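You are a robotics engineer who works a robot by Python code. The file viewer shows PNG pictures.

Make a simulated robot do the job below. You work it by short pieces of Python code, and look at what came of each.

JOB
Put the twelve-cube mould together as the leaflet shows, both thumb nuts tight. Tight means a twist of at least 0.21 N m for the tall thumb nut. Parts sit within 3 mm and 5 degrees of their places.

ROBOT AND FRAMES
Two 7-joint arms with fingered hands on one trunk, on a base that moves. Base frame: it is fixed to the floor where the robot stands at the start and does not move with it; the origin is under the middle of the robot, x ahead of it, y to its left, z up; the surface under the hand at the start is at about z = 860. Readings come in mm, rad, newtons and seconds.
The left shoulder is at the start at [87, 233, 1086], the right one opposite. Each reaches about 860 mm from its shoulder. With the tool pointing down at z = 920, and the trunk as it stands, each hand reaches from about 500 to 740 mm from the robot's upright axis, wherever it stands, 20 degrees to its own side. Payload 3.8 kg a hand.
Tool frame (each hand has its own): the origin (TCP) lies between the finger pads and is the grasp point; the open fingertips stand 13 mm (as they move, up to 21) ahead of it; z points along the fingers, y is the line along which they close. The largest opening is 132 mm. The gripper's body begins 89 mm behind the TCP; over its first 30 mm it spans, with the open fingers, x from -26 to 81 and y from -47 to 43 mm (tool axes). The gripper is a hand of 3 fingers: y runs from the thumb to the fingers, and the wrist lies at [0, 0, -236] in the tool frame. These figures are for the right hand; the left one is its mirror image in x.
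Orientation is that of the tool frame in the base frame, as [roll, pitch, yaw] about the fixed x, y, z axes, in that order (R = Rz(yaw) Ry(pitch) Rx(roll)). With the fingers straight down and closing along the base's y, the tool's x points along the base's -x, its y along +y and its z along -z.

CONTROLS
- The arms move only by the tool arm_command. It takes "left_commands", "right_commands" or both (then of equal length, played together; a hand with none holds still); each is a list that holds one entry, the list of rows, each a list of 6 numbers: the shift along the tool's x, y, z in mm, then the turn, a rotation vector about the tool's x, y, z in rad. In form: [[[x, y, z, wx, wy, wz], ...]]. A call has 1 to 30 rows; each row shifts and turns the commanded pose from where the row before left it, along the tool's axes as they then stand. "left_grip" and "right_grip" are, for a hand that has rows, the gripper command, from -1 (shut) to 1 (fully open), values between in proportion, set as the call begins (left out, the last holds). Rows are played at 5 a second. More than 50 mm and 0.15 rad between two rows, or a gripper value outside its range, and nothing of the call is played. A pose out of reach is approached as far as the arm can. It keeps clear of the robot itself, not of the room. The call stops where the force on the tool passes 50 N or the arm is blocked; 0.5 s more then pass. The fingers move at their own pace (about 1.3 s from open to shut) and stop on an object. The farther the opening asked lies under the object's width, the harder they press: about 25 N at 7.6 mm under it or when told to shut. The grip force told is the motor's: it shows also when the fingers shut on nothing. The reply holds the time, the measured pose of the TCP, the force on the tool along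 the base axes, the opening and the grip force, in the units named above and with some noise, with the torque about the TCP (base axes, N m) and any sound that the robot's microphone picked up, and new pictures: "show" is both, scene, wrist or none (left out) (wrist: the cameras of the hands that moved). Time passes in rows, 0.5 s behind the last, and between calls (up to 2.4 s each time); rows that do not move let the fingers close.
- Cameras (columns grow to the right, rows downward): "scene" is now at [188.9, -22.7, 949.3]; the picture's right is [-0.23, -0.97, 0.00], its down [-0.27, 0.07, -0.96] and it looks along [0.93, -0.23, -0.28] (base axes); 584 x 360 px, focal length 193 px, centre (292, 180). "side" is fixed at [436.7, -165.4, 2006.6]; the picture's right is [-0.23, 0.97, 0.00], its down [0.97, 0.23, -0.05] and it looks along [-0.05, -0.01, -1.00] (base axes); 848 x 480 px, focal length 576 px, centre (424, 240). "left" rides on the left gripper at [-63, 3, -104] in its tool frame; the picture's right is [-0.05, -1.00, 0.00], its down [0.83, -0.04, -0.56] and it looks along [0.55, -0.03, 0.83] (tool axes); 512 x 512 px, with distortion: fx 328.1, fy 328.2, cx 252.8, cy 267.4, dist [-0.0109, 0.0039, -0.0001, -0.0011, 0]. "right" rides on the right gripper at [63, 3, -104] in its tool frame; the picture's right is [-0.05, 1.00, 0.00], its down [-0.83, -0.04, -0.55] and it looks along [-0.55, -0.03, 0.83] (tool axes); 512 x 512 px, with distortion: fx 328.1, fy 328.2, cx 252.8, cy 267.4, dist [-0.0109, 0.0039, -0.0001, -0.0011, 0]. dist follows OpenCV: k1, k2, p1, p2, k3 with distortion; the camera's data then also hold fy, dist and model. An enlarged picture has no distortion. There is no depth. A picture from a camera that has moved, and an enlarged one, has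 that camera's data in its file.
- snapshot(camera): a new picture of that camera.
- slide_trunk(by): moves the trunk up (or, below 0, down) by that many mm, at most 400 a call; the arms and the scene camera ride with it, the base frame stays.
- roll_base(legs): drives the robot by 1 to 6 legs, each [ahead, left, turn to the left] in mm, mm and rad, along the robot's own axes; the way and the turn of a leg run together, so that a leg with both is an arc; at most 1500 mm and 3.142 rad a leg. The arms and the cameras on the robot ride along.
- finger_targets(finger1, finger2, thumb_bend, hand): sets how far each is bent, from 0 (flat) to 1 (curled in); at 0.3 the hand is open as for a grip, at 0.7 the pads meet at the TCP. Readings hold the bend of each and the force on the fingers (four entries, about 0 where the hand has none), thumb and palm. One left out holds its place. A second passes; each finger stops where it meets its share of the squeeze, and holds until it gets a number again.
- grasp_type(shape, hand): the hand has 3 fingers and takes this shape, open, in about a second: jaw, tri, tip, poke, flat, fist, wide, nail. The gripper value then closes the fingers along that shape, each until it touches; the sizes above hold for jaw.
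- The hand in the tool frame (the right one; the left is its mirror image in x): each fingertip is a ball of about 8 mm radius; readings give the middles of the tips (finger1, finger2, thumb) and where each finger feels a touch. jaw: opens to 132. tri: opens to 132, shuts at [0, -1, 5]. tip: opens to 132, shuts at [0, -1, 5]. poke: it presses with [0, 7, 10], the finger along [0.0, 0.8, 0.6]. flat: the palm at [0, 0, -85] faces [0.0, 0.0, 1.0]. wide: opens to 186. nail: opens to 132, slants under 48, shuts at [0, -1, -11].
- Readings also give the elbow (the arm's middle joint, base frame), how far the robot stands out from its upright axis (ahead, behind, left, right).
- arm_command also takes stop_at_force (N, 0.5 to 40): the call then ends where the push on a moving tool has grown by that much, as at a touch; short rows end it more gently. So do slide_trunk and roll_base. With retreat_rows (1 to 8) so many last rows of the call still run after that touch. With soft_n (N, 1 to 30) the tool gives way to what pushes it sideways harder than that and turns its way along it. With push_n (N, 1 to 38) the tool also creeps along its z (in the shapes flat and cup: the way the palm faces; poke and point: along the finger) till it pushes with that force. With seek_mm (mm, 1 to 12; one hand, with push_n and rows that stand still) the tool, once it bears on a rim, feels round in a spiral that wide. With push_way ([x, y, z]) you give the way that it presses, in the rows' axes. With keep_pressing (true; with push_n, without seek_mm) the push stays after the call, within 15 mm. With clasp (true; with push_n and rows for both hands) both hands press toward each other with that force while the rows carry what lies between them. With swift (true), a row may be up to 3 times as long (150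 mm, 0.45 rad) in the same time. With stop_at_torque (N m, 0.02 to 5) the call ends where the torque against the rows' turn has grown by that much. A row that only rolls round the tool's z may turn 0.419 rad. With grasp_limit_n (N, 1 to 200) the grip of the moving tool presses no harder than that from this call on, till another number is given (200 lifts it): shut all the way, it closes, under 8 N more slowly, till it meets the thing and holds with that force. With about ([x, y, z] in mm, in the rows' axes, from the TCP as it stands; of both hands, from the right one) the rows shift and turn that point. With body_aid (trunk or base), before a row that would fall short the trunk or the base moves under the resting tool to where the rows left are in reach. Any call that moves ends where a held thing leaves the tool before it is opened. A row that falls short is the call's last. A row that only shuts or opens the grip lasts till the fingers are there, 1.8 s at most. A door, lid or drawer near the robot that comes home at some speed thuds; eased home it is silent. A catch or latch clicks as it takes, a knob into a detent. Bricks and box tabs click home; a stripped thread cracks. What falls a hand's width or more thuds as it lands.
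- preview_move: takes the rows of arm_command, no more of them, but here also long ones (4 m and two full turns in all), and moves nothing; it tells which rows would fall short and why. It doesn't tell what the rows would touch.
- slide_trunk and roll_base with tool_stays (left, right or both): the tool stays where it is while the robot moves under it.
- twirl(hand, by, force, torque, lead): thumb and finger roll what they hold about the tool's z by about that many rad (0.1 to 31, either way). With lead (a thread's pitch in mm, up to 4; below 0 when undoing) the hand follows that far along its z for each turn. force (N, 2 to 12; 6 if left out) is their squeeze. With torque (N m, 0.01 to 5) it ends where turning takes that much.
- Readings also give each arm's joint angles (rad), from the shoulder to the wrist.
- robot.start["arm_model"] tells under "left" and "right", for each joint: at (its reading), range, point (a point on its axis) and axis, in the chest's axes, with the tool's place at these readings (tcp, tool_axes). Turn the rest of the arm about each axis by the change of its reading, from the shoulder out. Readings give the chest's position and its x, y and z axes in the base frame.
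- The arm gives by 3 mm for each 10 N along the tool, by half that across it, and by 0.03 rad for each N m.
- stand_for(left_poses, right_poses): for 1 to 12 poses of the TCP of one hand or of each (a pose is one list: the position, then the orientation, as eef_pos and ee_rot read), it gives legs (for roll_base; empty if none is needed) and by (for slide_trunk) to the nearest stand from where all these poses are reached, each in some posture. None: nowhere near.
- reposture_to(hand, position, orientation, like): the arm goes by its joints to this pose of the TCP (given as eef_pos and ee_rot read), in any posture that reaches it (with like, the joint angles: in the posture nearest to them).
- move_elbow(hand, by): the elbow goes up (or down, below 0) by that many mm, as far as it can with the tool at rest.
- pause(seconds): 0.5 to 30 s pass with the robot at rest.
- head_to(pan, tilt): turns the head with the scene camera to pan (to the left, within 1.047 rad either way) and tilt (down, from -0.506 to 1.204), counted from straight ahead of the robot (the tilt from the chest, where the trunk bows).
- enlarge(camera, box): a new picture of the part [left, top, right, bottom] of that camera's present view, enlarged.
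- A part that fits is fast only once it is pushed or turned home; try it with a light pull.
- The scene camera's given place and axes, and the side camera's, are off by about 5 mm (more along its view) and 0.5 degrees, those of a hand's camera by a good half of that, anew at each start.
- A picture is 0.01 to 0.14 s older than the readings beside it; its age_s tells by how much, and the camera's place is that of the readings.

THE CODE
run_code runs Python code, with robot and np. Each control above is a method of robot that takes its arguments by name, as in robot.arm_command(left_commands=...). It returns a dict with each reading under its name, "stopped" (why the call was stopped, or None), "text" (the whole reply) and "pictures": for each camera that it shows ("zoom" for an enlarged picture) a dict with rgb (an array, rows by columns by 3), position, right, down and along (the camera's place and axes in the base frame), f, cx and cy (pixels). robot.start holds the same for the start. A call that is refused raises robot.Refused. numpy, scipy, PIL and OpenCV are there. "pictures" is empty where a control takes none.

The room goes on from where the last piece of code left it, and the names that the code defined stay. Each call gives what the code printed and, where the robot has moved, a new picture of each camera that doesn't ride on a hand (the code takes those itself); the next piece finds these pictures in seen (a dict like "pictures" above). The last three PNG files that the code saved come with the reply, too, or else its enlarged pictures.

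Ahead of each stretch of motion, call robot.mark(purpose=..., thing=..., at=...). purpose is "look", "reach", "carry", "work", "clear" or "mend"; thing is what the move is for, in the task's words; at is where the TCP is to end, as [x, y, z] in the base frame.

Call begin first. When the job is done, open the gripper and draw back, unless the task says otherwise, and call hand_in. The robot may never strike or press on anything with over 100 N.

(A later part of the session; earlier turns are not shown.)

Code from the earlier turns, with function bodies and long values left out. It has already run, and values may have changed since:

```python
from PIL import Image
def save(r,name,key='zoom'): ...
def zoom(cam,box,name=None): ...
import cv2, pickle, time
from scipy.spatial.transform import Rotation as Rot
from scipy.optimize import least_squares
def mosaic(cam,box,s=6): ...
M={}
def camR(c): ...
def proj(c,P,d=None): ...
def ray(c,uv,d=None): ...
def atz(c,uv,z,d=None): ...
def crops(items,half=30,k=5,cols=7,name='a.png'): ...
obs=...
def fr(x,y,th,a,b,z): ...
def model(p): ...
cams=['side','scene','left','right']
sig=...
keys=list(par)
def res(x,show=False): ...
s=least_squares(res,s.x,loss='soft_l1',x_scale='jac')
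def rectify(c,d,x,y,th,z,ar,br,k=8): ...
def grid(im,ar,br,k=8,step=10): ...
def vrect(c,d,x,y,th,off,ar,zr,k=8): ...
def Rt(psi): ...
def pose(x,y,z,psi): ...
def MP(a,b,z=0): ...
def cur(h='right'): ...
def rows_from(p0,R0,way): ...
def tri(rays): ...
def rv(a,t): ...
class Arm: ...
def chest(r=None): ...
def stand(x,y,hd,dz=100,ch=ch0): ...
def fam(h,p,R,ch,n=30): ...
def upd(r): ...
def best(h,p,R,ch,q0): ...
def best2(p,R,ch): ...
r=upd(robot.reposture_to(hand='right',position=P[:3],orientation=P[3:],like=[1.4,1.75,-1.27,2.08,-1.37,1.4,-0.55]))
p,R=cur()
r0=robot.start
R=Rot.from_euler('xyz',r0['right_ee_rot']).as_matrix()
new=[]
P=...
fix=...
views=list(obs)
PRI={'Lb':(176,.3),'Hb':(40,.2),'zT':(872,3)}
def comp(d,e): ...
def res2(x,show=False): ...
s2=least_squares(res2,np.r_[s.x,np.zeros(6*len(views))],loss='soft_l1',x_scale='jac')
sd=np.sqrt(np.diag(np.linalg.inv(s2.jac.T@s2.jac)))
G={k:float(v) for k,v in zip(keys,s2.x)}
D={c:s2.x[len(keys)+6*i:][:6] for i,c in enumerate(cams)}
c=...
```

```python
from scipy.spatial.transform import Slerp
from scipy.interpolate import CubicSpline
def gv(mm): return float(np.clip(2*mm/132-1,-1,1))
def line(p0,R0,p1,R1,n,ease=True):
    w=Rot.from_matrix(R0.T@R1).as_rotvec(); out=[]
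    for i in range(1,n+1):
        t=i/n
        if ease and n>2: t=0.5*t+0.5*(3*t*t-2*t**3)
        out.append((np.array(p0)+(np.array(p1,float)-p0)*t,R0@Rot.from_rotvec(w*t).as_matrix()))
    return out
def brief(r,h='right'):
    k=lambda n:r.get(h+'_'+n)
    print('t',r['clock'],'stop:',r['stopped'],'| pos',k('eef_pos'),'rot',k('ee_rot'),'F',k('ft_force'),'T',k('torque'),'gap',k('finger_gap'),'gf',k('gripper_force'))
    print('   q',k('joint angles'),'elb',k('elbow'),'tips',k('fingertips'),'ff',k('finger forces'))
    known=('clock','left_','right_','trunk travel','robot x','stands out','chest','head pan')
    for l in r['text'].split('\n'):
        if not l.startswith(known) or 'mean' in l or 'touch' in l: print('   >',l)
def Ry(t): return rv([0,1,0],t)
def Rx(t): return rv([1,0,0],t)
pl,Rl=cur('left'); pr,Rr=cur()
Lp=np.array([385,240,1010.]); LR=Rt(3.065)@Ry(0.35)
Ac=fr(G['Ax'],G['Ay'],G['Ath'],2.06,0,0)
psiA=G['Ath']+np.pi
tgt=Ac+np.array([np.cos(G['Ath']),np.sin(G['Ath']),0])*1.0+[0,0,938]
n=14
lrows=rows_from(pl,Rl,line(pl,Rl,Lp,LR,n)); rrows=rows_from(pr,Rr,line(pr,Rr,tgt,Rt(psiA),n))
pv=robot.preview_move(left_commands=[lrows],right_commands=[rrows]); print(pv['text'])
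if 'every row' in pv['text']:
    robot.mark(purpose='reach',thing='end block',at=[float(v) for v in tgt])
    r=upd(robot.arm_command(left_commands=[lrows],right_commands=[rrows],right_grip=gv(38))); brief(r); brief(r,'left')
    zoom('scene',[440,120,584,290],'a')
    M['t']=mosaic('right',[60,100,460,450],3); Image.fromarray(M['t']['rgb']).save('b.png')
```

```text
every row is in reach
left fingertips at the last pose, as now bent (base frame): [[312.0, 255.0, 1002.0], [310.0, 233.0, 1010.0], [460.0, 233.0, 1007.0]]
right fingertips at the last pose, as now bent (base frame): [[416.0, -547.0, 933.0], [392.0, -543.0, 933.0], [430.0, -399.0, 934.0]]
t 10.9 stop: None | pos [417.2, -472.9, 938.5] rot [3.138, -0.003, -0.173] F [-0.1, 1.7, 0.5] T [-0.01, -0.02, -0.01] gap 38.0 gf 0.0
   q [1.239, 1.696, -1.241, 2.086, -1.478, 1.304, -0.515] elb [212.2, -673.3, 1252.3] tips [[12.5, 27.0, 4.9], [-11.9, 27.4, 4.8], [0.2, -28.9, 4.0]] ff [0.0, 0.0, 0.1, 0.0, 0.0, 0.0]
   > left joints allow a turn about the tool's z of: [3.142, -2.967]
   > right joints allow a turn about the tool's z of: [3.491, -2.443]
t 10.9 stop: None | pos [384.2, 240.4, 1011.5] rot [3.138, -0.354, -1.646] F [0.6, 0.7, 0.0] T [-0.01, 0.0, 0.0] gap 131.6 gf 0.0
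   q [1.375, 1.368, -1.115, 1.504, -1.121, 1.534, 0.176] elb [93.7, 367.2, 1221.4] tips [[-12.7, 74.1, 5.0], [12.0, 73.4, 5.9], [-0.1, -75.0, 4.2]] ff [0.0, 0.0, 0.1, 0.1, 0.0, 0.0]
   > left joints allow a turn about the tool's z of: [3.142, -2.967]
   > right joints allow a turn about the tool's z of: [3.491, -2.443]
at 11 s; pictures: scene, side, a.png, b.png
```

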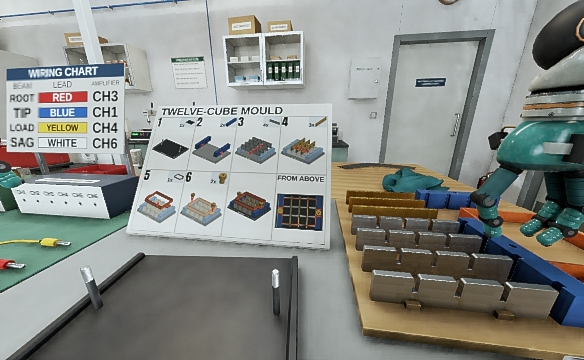

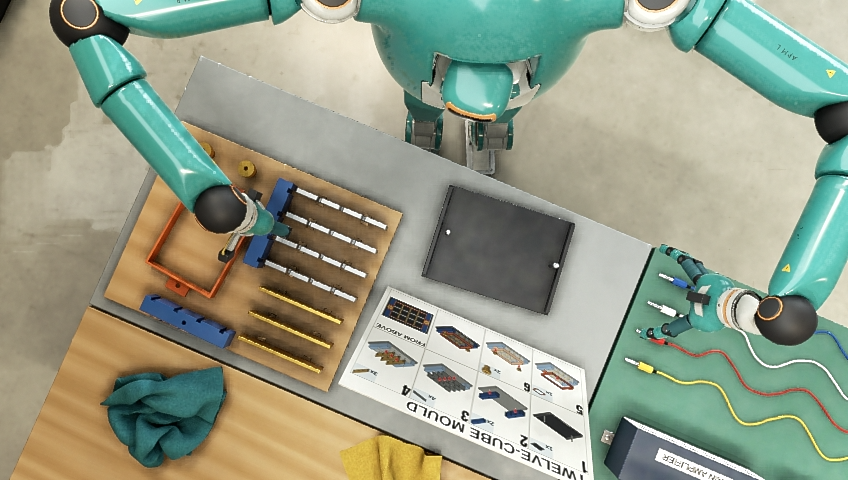

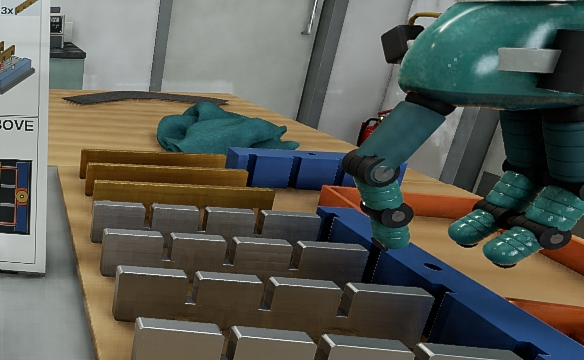

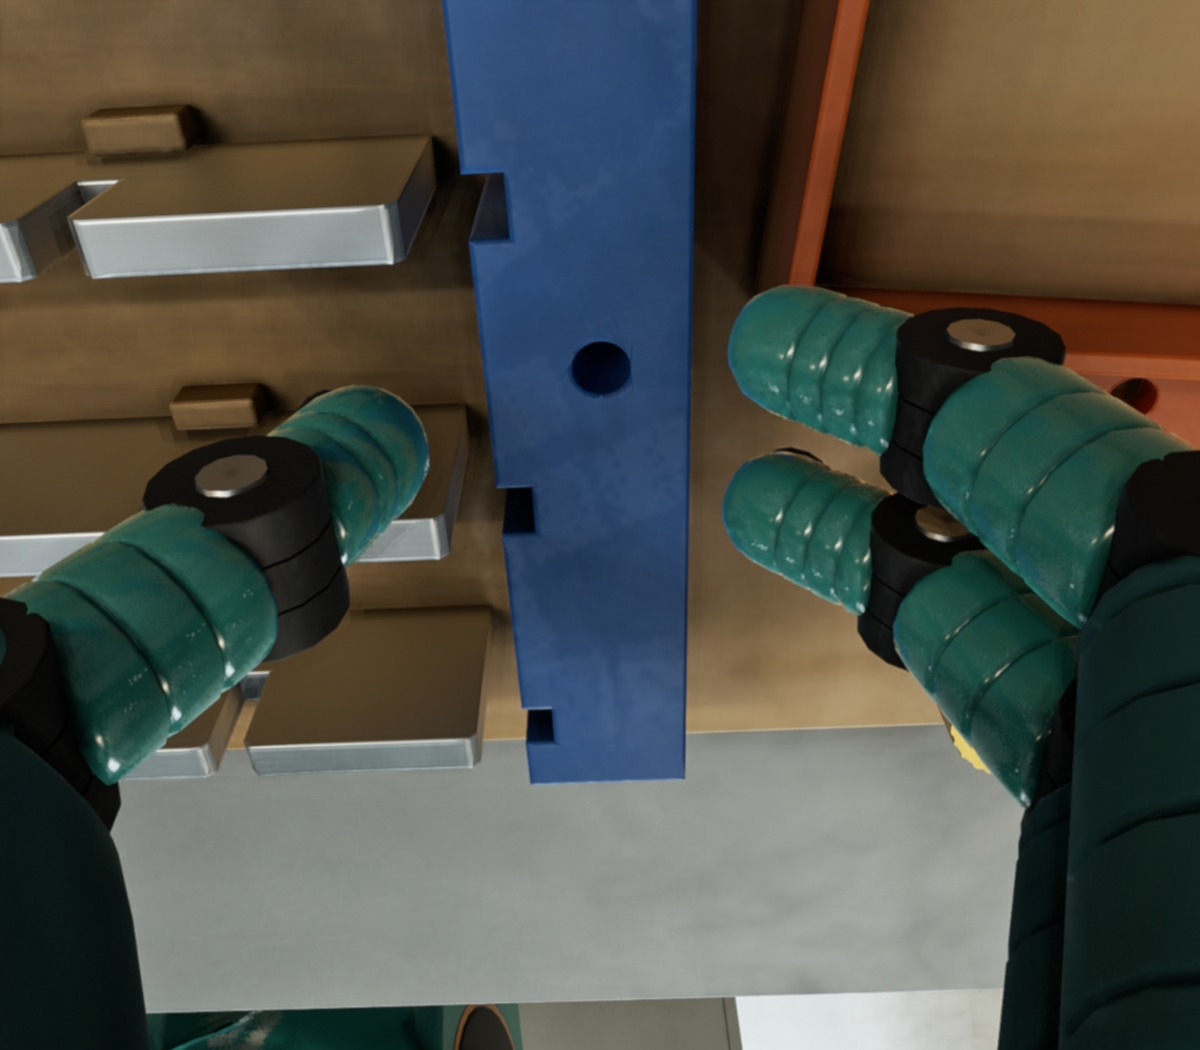

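```python
from scipy.ndimage import map_coordinates, gaussian_filter1d
MOUNT={'right':(np.array([62.5,3.0,-104.73]),None)}
def circ(c,r,R=np.eye(3),n=24):
    t=np.linspace(0,2*np.pi,n+1); P=np.array(c)+(np.c_[r*np.cos(t),r*np.sin(t),0*t])@R.T
    return [(P[i],P[i+1]) for i in range(n)]
def samples(segs,step=2.0):
    P=[];T=[]
    for a,b in segs:
        a=np.array(a,float);b=np.array(b,float);L=np.linalg.norm(b-a);n=max(1,int(round(L/step)))
        for t in (np.arange(n)+.5)/n: P.append(a+(b-a)*t);T.append((b-a)/L)
    return np.array(P),np.array(T)
def find_edges(c,d,P,T,w,minG=4,mask=None):
    uv=proj(c,P,d); t=proj(c,P+0.2*T,d)-uv; t/=np.linalg.norm(t,axis=1)[:,None]; nn=np.c_[-t[:,1],t[:,0]]
    h,W=c['rgb'].shape[:2]; s=np.arange(-w-3,w+3.01,0.5)
    if 'fl' not in c: c['fl']=np.sqrt(c['rgb'].astype(np.float32))*16
    prof=0
    for k in(-2,-1,0,1,2):
        X=uv[:,None,:]+s[None,:,None]*nn[:,None,:]+k*t[:,None,:]-.5
        prof=prof+cv2.remap(c['fl'],X[...,0].astype(np.float32),X[...,1].astype(np.float32),cv2.INTER_LINEAR,borderMode=cv2.BORDER_REPLICATE)/5
    g=np.linalg.norm(gaussian_filter1d(prof,2.0,axis=1,order=1),axis=2)*2
    g[:,:5]=0;g[:,-5:]=0
    i=np.argmax(g*np.exp(-.5*(s/(1.2*w))**2),axis=1); ii=np.arange(len(i)); a,b,cc=g[ii,np.maximum(i-1,0)],g[ii,i],g[ii,np.minimum(i+1,len(s)-1)]
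    off=s[i]+0.5*np.clip(0.5*(a-cc)/(a-2*b+cc-1e-9),-1,1)
    ok=(b>minG)&(i>5)&(i<len(s)-6)&(uv[:,0]>3)&(uv[:,0]<W-3)&(uv[:,1]>3)&(uv[:,1]<h-3)
    if mask is not None:
        ok&=~mask[np.clip(uv[:,1].astype(int),0,h-1),np.clip(uv[:,0].astype(int),0,W-1)]
    return uv+off[:,None]*nn,nn,ok
def handmask(c,grow=25):
    hsv=cv2.cvtColor(c['rgb'],cv2.COLOR_RGB2HSV); m=((hsv[...,0]>68)&(hsv[...,0]<98)&(hsv[...,1]>90)).astype(np.uint8)
    m=cv2.morphologyEx(m,cv2.MORPH_OPEN,np.ones((7,7))); return cv2.dilate(m,np.ones((grow,grow)))>0
def efit(items,x0,sg,ws=(14,8,4,3),draw=None):
    # items: (picture, mount delta, local points, local tangents, fn(x)->(t,R))
    x=np.array(x0,float); x0=x.copy(); sg=np.array(sg,float)
    for it in items:
        if 'mask' not in it[0]: it[0]['mask']=handmask(it[0])
    for w in ws:
        E=[]
        for c,d,P,T,fn in items:
            t,R=fn(x); dd=d(x) if callable(d) else d; E.append(find_edges(c,dd,P@R.T+t,T@R.T,w,mask=c['mask']))
        def rs(x):
            out=[(x-x0)/sg*0.7]
            for (c,d,P,T,fn),(e,nn,ok) in zip(items,E):
                t,R=fn(x); dd=d(x) if callable(d) else d; out.append(((proj(c,P@R.T+t,dd)-e)*nn).sum(1)[ok])
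            return np.concatenate(out)
        so=least_squares(rs,x,loss='cauchy',f_scale=max(w/4,.8),x_scale=sg); x=so.x
    rr=rs(x)[len(x):]; info=dict(n=len(rr),inl=int((np.abs(rr)<1.5).sum()),med=round(float(np.median(np.abs(rr))),2),sd=np.sqrt(np.diag(np.linalg.inv(so.jac.T@so.jac))).round(4))
    if draw:
        ims={}
        for (c,d,P,T,fn),(e,nn,ok) in zip(items,E):
            im=ims.setdefault(id(c),c['rgb'].copy()); t,R=fn(x); dd=d(x) if callable(d) else d; uv=proj(c,P@R.T+t,dd); er=np.abs(((uv-e)*nn).sum(1))
            for u,o,q in zip(uv,ok,er): cv2.circle(im,(int(u[0]),int(u[1])),2,(0,255,0) if o and q<1.5 else (255,0,255),-1)
        L=list(ims.values()); H=min(900,max(i.shape[0] for i in L)); L=[cv2.resize(i,(int(i.shape[1]*H/i.shape[0]),H),interpolation=cv2.INTER_AREA) for i in L]
        Image.fromarray(np.hstack(L)).save(draw)
    return x,info
Z3=np.array([0,0,1.])
def Rz(t): return rv([0,0,1],t)
def blocksegs(hole=True):
    ao,ai,gd,hw,L=-12.85,16.95,11.6,4.35,87.85; s=[((ao,-L+1,0),(ao,L-1,0)),((ao+1,L,0),(ai-1,L,0)),((ao+1,-L,0),(ai-1,-L,0))]
    e=[-L]+[g+k*hw for g in(-72,-24,24,72) for k in(-1,1)]+[L]
    for i in range(0,10,2): s.append(((ai,e[i]+1,0),(ai,e[i+1]-1,0)))
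    for g in(-72,-24,24,72):
        s.append(((gd,g-hw+1,0),(gd,g+hw-1,0)))
        for k in(-1,1): s.append(((gd+.8,g+k*hw,0),(ai-.8,g+k*hw,0)))
    return s
BP,BT=samples(blocksegs(),1.5); HP,HT=samples(circ((0,0,0),4.25),1)
BHP,BHT=np.vstack([BP,HP]),np.vstack([BT,HT])
flat=lambda x:(np.array([x[0],x[1],x[2]]),Rz(x[3]))
for v in('right3','t'):
    x,info=efit([(M[v],D['right'],BHP,BHT,flat)],[G['Ax'],G['Ay'],G['zT']+40,G['Ath']],[3,3,3,.03],draw='a.png'); print(v,x,info)
c=M['t']; print('pins',[ (cur()[1].T@(ray(c,uv,D['right'])[0]-cur()[0])+cur()[1].T@ray(c,uv,D['right'])[1]*((xx-(cur()[1].T@(ray(c,uv,D['right'])[0]-cur()[0]))[0])/(cur()[1].T@ray(c,uv,D['right'])[1])[0])).round(1) for uv,xx in(((980,333),22),((230,476),10))])
```

```text
right3 [ 416.5162 -476.5734  915.0624    1.3978] {'n': 267, 'inl': 239, 'med': 0.26, 'sd': array([0.1025, 0.0243, 0.195 , 0.0003])}
t [ 416.0392 -477.0537  913.8429    1.4005] {'n': 225, 'inl': 205, 'med': 0.33, 'sd': array([0.0966, 0.0261, 0.1358, 0.0005])}
pins [array([ 22. ,  39.8, -17.6]), array([ 10. , -34.3, -18.4])]
at 11 s; pictures: a.png
```

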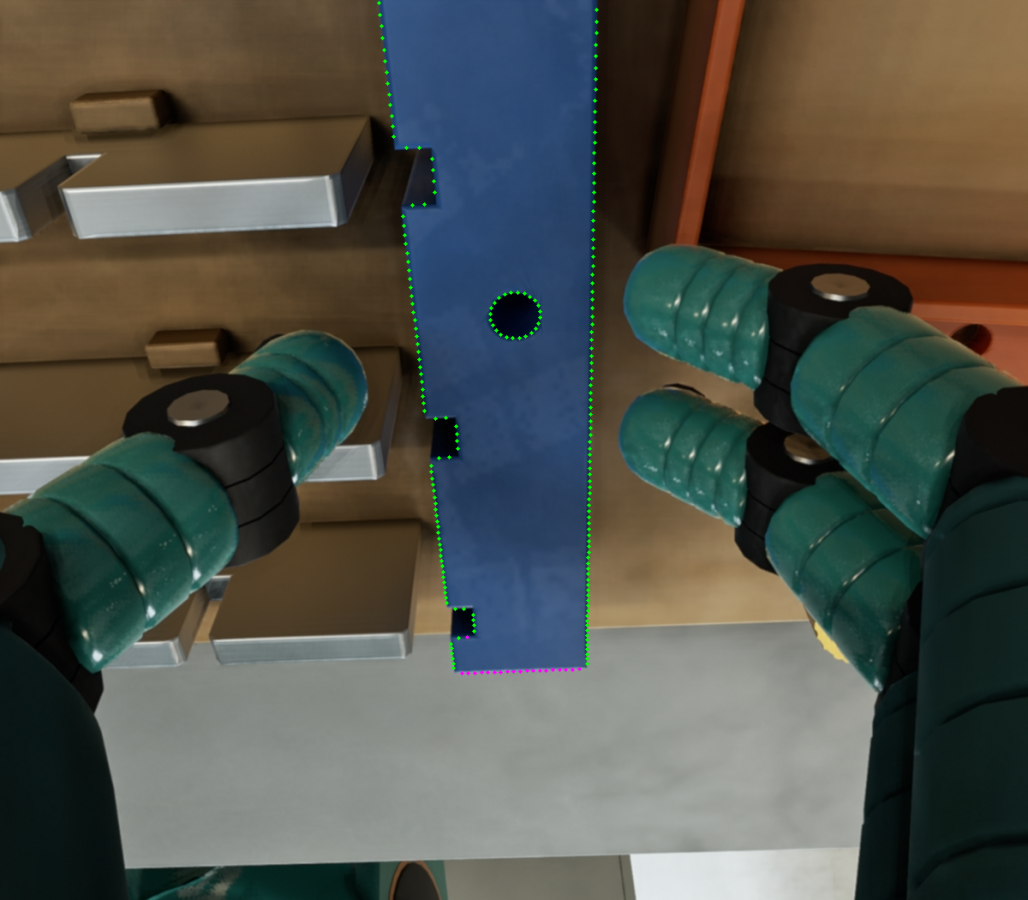

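```python
CMD={'p':np.array([416.9,-473.2,938.3]),'R':Rt(psiA)}
LOG=[]
def play(way,h='right',quiet=False,**kw):
    rows=rows_from(CMD['p'],CMD['R'],way)
    r=upd(robot.arm_command(right_commands=[rows],**kw)); LOG.append(r)
    if r['stopped'] is None and not any(k in kw for k in('push_n','soft_n')): CMD['p'],CMD['R']=np.array(way[-1][0],float),way[-1][1]
    else: CMD['p'],CMD['R']=cur()
    if not quiet:
        brief(r); p,R=cur(); print('   err',(p-CMD['p']).round(2),Rot.from_matrix(R@CMD['R'].T).as_rotvec().round(4))
    return r
def go(p,R=None,n=None,hold=0,**kw):
    R=CMD['R'] if R is None else R; p=np.array(p,float)
    if n is None: n=max(1,int(np.ceil(max(np.linalg.norm(p-CMD['p'])/30,np.linalg.norm(Rot.from_matrix(CMD['R'].T@R).as_rotvec())/0.11))))
    return play(line(CMD['p'],CMD['R'],p,R,n)+[(p,R)]*hold,**kw)
def mark(purpose,thing,at): robot.mark(purpose=purpose,thing=thing,at=[round(float(v),1) for v in at])
g=np.array([416.5,-474.5,910.8])
mark('reach','end block',g)
r=go(g,Rt(1.399+np.pi),n=4,stop_at_force=6)
if r['stopped'] is None:
    r=go(g,n=1,right_grip=-1)
    print(r['text'])
```

```text
t 12.4 stop: None | pos [416.0, -473.6, 910.6] rot [3.138, -0.003, -0.173] F [0.1, 0.2, -0.1] T [0.03, 0.03, 0.0] gap 38.0 gf 0.0
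   q [1.189, 1.669, -1.264, 2.075, -1.531, 1.25, -0.506] elb [214.1, -675.8, 1239.8] tips [[12.5, 27.0, 4.9], [-11.9, 27.4, 4.8], [0.2, -28.9, 4.0]] ff [0.1, 0.0, 0.1, 0.0, 0.0, 0.0]
   > right joints allow a turn about the tool's z of: [3.491, -2.443]
   err [-0.5  0.9 -0.2] [-0.0041 -0.0023 -0.0012]
t 13.7 stop: None | pos [418.2, -475.6, 910.3] rot [3.136, -0.005, -0.173] F [2.7, 0.2, -0.3] T [-0.07, -0.02, -0.01] gap 26.7 gf 25.6
   q [1.189, 1.669, -1.264, 2.077, -1.534, 1.248, -0.503] elb [216.4, -675.1, 1240.1] tips [[12.2, 20.3, 4.2], [-12.1, 19.9, 4.3], [0.4, -21.1, 3.0]] ff [10.8, 10.9, 0.0, 0.1, 22.1, 0.0]
   > left_mean force: [0.07, -0.15, 0.09]
   > right_mean force: [0.39, -0.01, 0.4]
   > right_touch: [[11.8, 15.6, 4.7], [-11.6, 15.3, 4.5], [0.5, -15.3, 3.3]]
   > right joints allow a turn about the tool's z of: [3.491, -2.443]
   err [ 1.7 -1.1 -0.5] [-0.0064 -0.004  -0.0012]
clock: 13.7
left_eef_pos: [384.5, 240.2, 1011.6]
left_ee_rot: [3.137, -0.352, -1.649]
left_ft_force: [1.2, -0.6, -0.4]
left_mean force: [0.07, -0.15, 0.09]
left_torque: [0.0, -0.01, 0.02]
left_finger_gap: 131.6
left_gripper_force: 0.1
left_shape: jaw
left_bend: [0.3, 0.3, 0.3]
left_finger forces: [0.0, 0.0, 0.0, 0.0, 0.1, 0.1]
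left_fingertips: [[-12.7, 74.1, 5.0], [12.0, 73.4, 5.9], [-0.1, -75.0, 4.2]]
left_joint angles: [1.377, 1.368, -1.115, 1.506, -1.122, 1.534, 0.176]
left_elbow: [93.7, 367.2, 1221.4]
right_eef_pos: [418.2, -475.6, 910.3]
right_ee_rot: [3.136, -0.005, -0.173]
right_ft_force: [2.7, 0.2, -0.3]
right_mean force: [0.39, -0.01, 0.4]
right_torque: [-0.07, -0.02, -0.01]
right_finger_gap: 26.7
right_gripper_force: 25.6
right_shape: jaw
right_bend: [0.63, 0.63, 0.62]
right_finger forces: [10.8, 10.9, 0.0, 0.1, 22.1, 0.0]
right_fingertips: [[12.2, 20.3, 4.2], [-12.1, 19.9, 4.3], [0.4, -21.1, 3.0]]
right_touch: [[11.8, 15.6, 4.7], [-11.6, 15.3, 4.5], [0.5, -15.3, 3.3]]
right_joint angles: [1.189, 1.669, -1.264, 2.077, -1.534, 1.248, -0.503]
right_elbow: [216.4, -675.1, 1240.1]
right joints allow a turn about the tool's z of: [3.491, -2.443]
trunk travel left (down, up): [-476.0, 6.0]
robot x, y, heading: [-9.2, -166.4, 0.199]
stands out: [554.0, 280.0, 569.0, 618.0]
chest position: [-26.1, -168.8, 1180.0]
chest axes: [[0.9704, 0.1955, -0.1419], [-0.1975, 0.9803, 0.0], [0.1391, 0.028, 0.9899]]
head pan, tilt: [-0.237, 0.281]
at 14 s; pictures: scene, side
```

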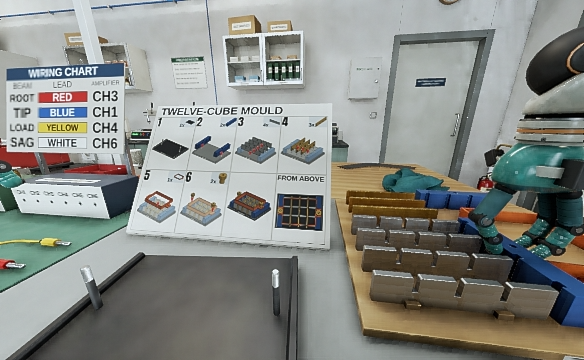

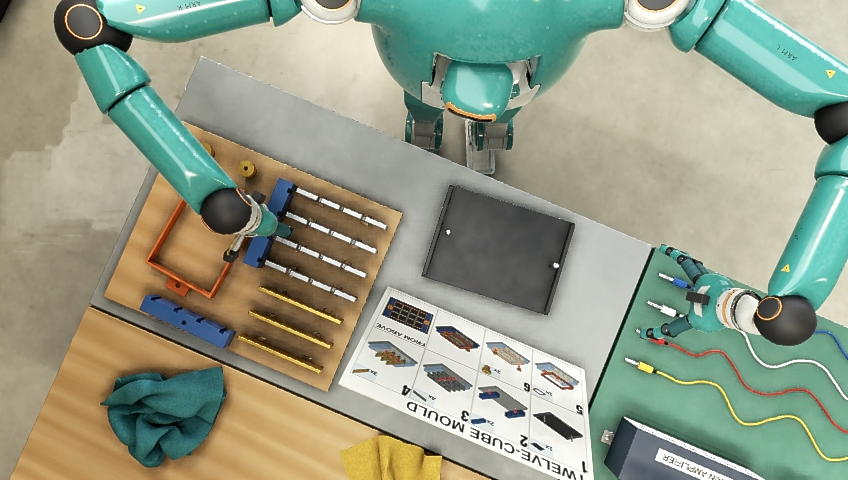

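```python
def view(cam='right',box=None,s=3):
    return mosaic(cam,box or [0,0,512,512],s)
# nominal mount of the right camera in the tool frame, averaged over readings
MS=[]
def addmount(c):
    p,R=cur(); MS.append(np.r_[R.T@(c['position']-p),Rot.from_matrix(R.T@camR(c)).as_rotvec()])
c=view('right',[130,0,400,450]); M['gA']=c; addmount(c)
x,info=efit([(c,D['right'],BHP,BHT,flat)],[G['Ax'],G['Ay'],G['zT']+40,G['Ath']],[3,3,3,.03]); print(x,info)
full=lambda x:(np.array(x[:3]),Rot.from_rotvec([x[4],x[5],0]).as_matrix()@Rz(x[3]))
x,info=efit([(c,D['right'],BHP,BHT,full)],np.r_[x,0,0],[3,3,3,.03,.03,.003]); print(x,info)
mark('carry','end block',[416.5,-474.5,975])
r=play([(g+[0,0,dz],CMD['R']) for dz in(3,9,19,33,48,59,64)])
c=view('right',[130,0,400,450]); M['hA']=c; addmount(c); print(np.array(MS))
x,info=efit([(c,D['right'],BHP,BHT,full)],x+[0,0,64,0,0,0],[3,3,3,.03,.03,.01],draw='a.png'); print(x,info)
```

```text
[ 415.5429 -476.1879  913.2916    1.3985] {'n': 217, 'inl': 195, 'med': 0.48, 'sd': array([0.0892, 0.019 , 0.1014, 0.0003])}
[ 415.5738 -476.1876  913.3705    1.3988    0.0008   -0.0089] {'n': 221, 'inl': 216, 'med': 0.21, 'sd': array([0.0576, 0.0186, 0.0681, 0.0002, 0.0049, 0.001 ])}
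t 16.1 stop: None | pos [416.9, -473.6, 974.0] rot [3.138, -0.003, -0.173] F [-0.1, -0.4, -15.2] T [-0.06, -0.03, -0.03] gap 24.8 gf 25.2
   q [1.274, 1.73, -1.175, 2.089, -1.41, 1.386, -0.531] elb [203.1, -675.1, 1264.4] tips [[11.7, 20.9, 5.1], [-12.2, 21.5, 4.9], [0.7, -20.8, 3.7]] ff [10.2, 10.2, 0.0, 0.1, 20.2, 0.0]
   > right_touch: [[12.4, 15.2, 4.8], [-11.7, 14.8, 5.0], [0.1, -14.7, 3.5]]
   > right joints allow a turn about the tool's z of: [3.491, -2.443]
   err [ 0.4  0.9 -0.8] [-0.0041 -0.0023 -0.0012]
[[  60.9564    2.5096 -104.3841   -0.4527   -0.4788    1.5702]
 [  61.4644    3.4965 -104.7042   -0.4537   -0.4763    1.5714]]
[ 414.4201 -475.5157  975.6814    1.399    -0.0033   -0.0028] {'n': 221, 'inl': 211, 'med': 0.39, 'sd': array([0.0678, 0.0209, 0.0862, 0.0003, 0.0061, 0.0014])}
at 16 s; pictures: scene, side, a.png
```

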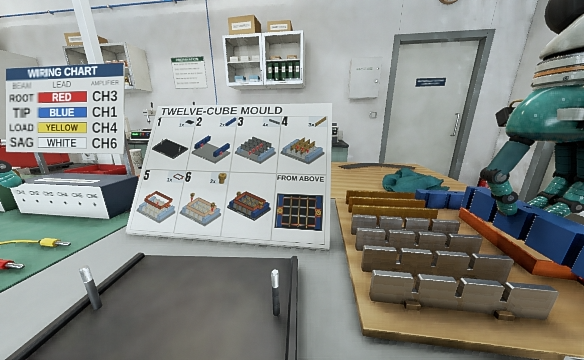

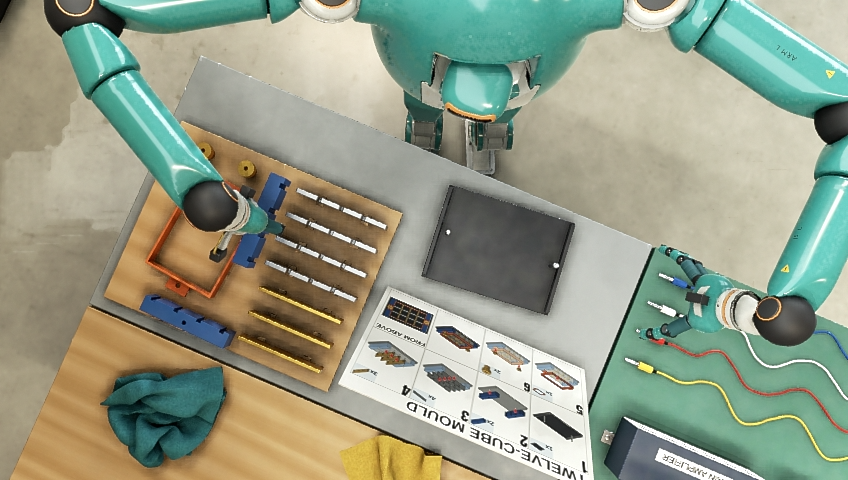

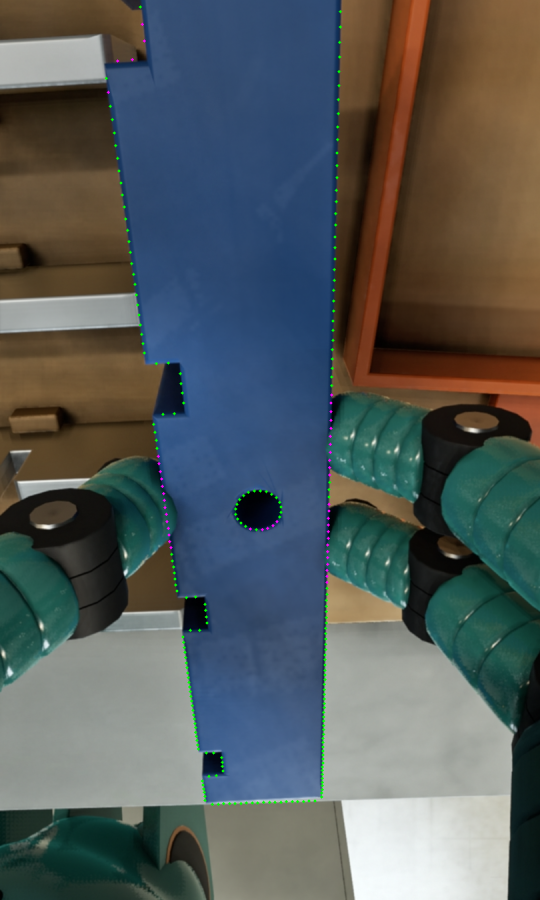

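```python
off=CMD['R'].T@(x[:3]-CMD['p']); print(off)
mth=G['mth']; RA=Rt(mth+np.pi)
sR=MP(-G['S']/2,0,G['zS']); sL=MP(G['S']/2,0,G['zS'])
tgt=sR+[0,0,40+7]-RA@off
mark('carry','end block',tgt)
upd(robot.head_to(pan=0.25,tilt=0.7))
def smooth(pts,Rs,vmax=32,wmax=0.11,nmin=3):
    # a flowing path through waypoints, eased at both ends
    from scipy.interpolate import PchipInterpolator
    pts=np.array(pts,float); seg=np.linalg.norm(np.diff(pts,axis=0),axis=1)
    W=[np.zeros(3)]
    for a,b in zip(Rs[:-1],Rs[1:]): W.append(W[-1]+Rot.from_matrix(b@a.T).as_rotvec())
    ang=np.linalg.norm(np.diff(W,axis=0),axis=1); cost=np.maximum(np.maximum(seg/vmax,ang/wmax),1e-3); u=np.r_[0,np.cumsum(cost)]
    f=PchipInterpolator(u,pts); sl=Slerp(u,Rot.from_matrix(np.array(Rs)))
    for n in range(max(nmin,int(np.ceil(u[-1]))),60):
        v=np.minimum(1,np.minimum(np.arange(1,n+1),np.arange(n,0,-1))/2.5); t=np.clip(np.cumsum(v)/v.sum()*u[-1],0,u[-1])
        way=[(f(a),sl(a).as_matrix()) for a in t]; rows=np.array(rows_from(pts[0],Rs[0],way))
        if np.linalg.norm(rows[:,:3],axis=1).max()<=min(49.5,vmax*1.15) and np.linalg.norm(rows[:,3:],axis=1).max()<=min(.148,wmax*1.15): return way
way=smooth([CMD['p'],(CMD['p']+tgt)/2+[0,0,10],tgt+[3,-25,3],tgt],[CMD['R'],Rt((1.399+mth)/2+np.pi),RA,RA]); print(len(way))
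pv=robot.preview_move(right_commands=[rows_from(CMD['p'],CMD['R'],way)]); print(pv['text'])
if 'every row' in pv['text']:
    r=play(way)
    V={'right':view('right',[0,0,512,450]),'left':view('left',[60,120,460,420],4),'scene':view('scene',[150,60,520,330],5)}; addmount(V['right'])
    Image.fromarray(V['right']['rgb']).save('a.png');Image.fromarray(V['left']['rgb']).save('b.png');Image.fromarray(V['scene']['rgb']).save('c.png')
```

```text
[-1.8756  1.3563 -0.8814]
11
every row is in reach
right fingertips at the last pose, as now bent (base frame): [[370.0, -156.0, 973.0], [346.0, -154.0, 973.0], [362.0, -113.0, 974.0]]
t 20.8 stop: None | pos [360.6, -133.4, 978.0] rot [3.138, -0.001, -0.078] F [-0.4, 0.4, -14.7] T [-0.03, -0.01, 0.03] gap 24.7 gf 24.6
   q [1.658, 0.754, -1.255, 1.963, -1.503, 1.566, 0.262] elb [382.2, -430.6, 1216.4] tips [[12.3, 19.8, 5.2], [-11.1, 19.7, 5.6], [0.7, -20.8, 3.7]] ff [10.4, 10.6, 0.0, 0.0, 20.7, 0.0]
   > right_touch: [[11.8, 15.5, 5.4], [-12.5, 15.0, 5.4], [-0.2, -15.0, 4.2]]
   > right joints allow a turn about the tool's z of: [2.793, -3.142]
   err [ 0.99  1.26 -1.46] [-0.0037 -0.0007 -0.0011]
at 21 s; pictures: scene, side, a.png, b.png, c.png
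```

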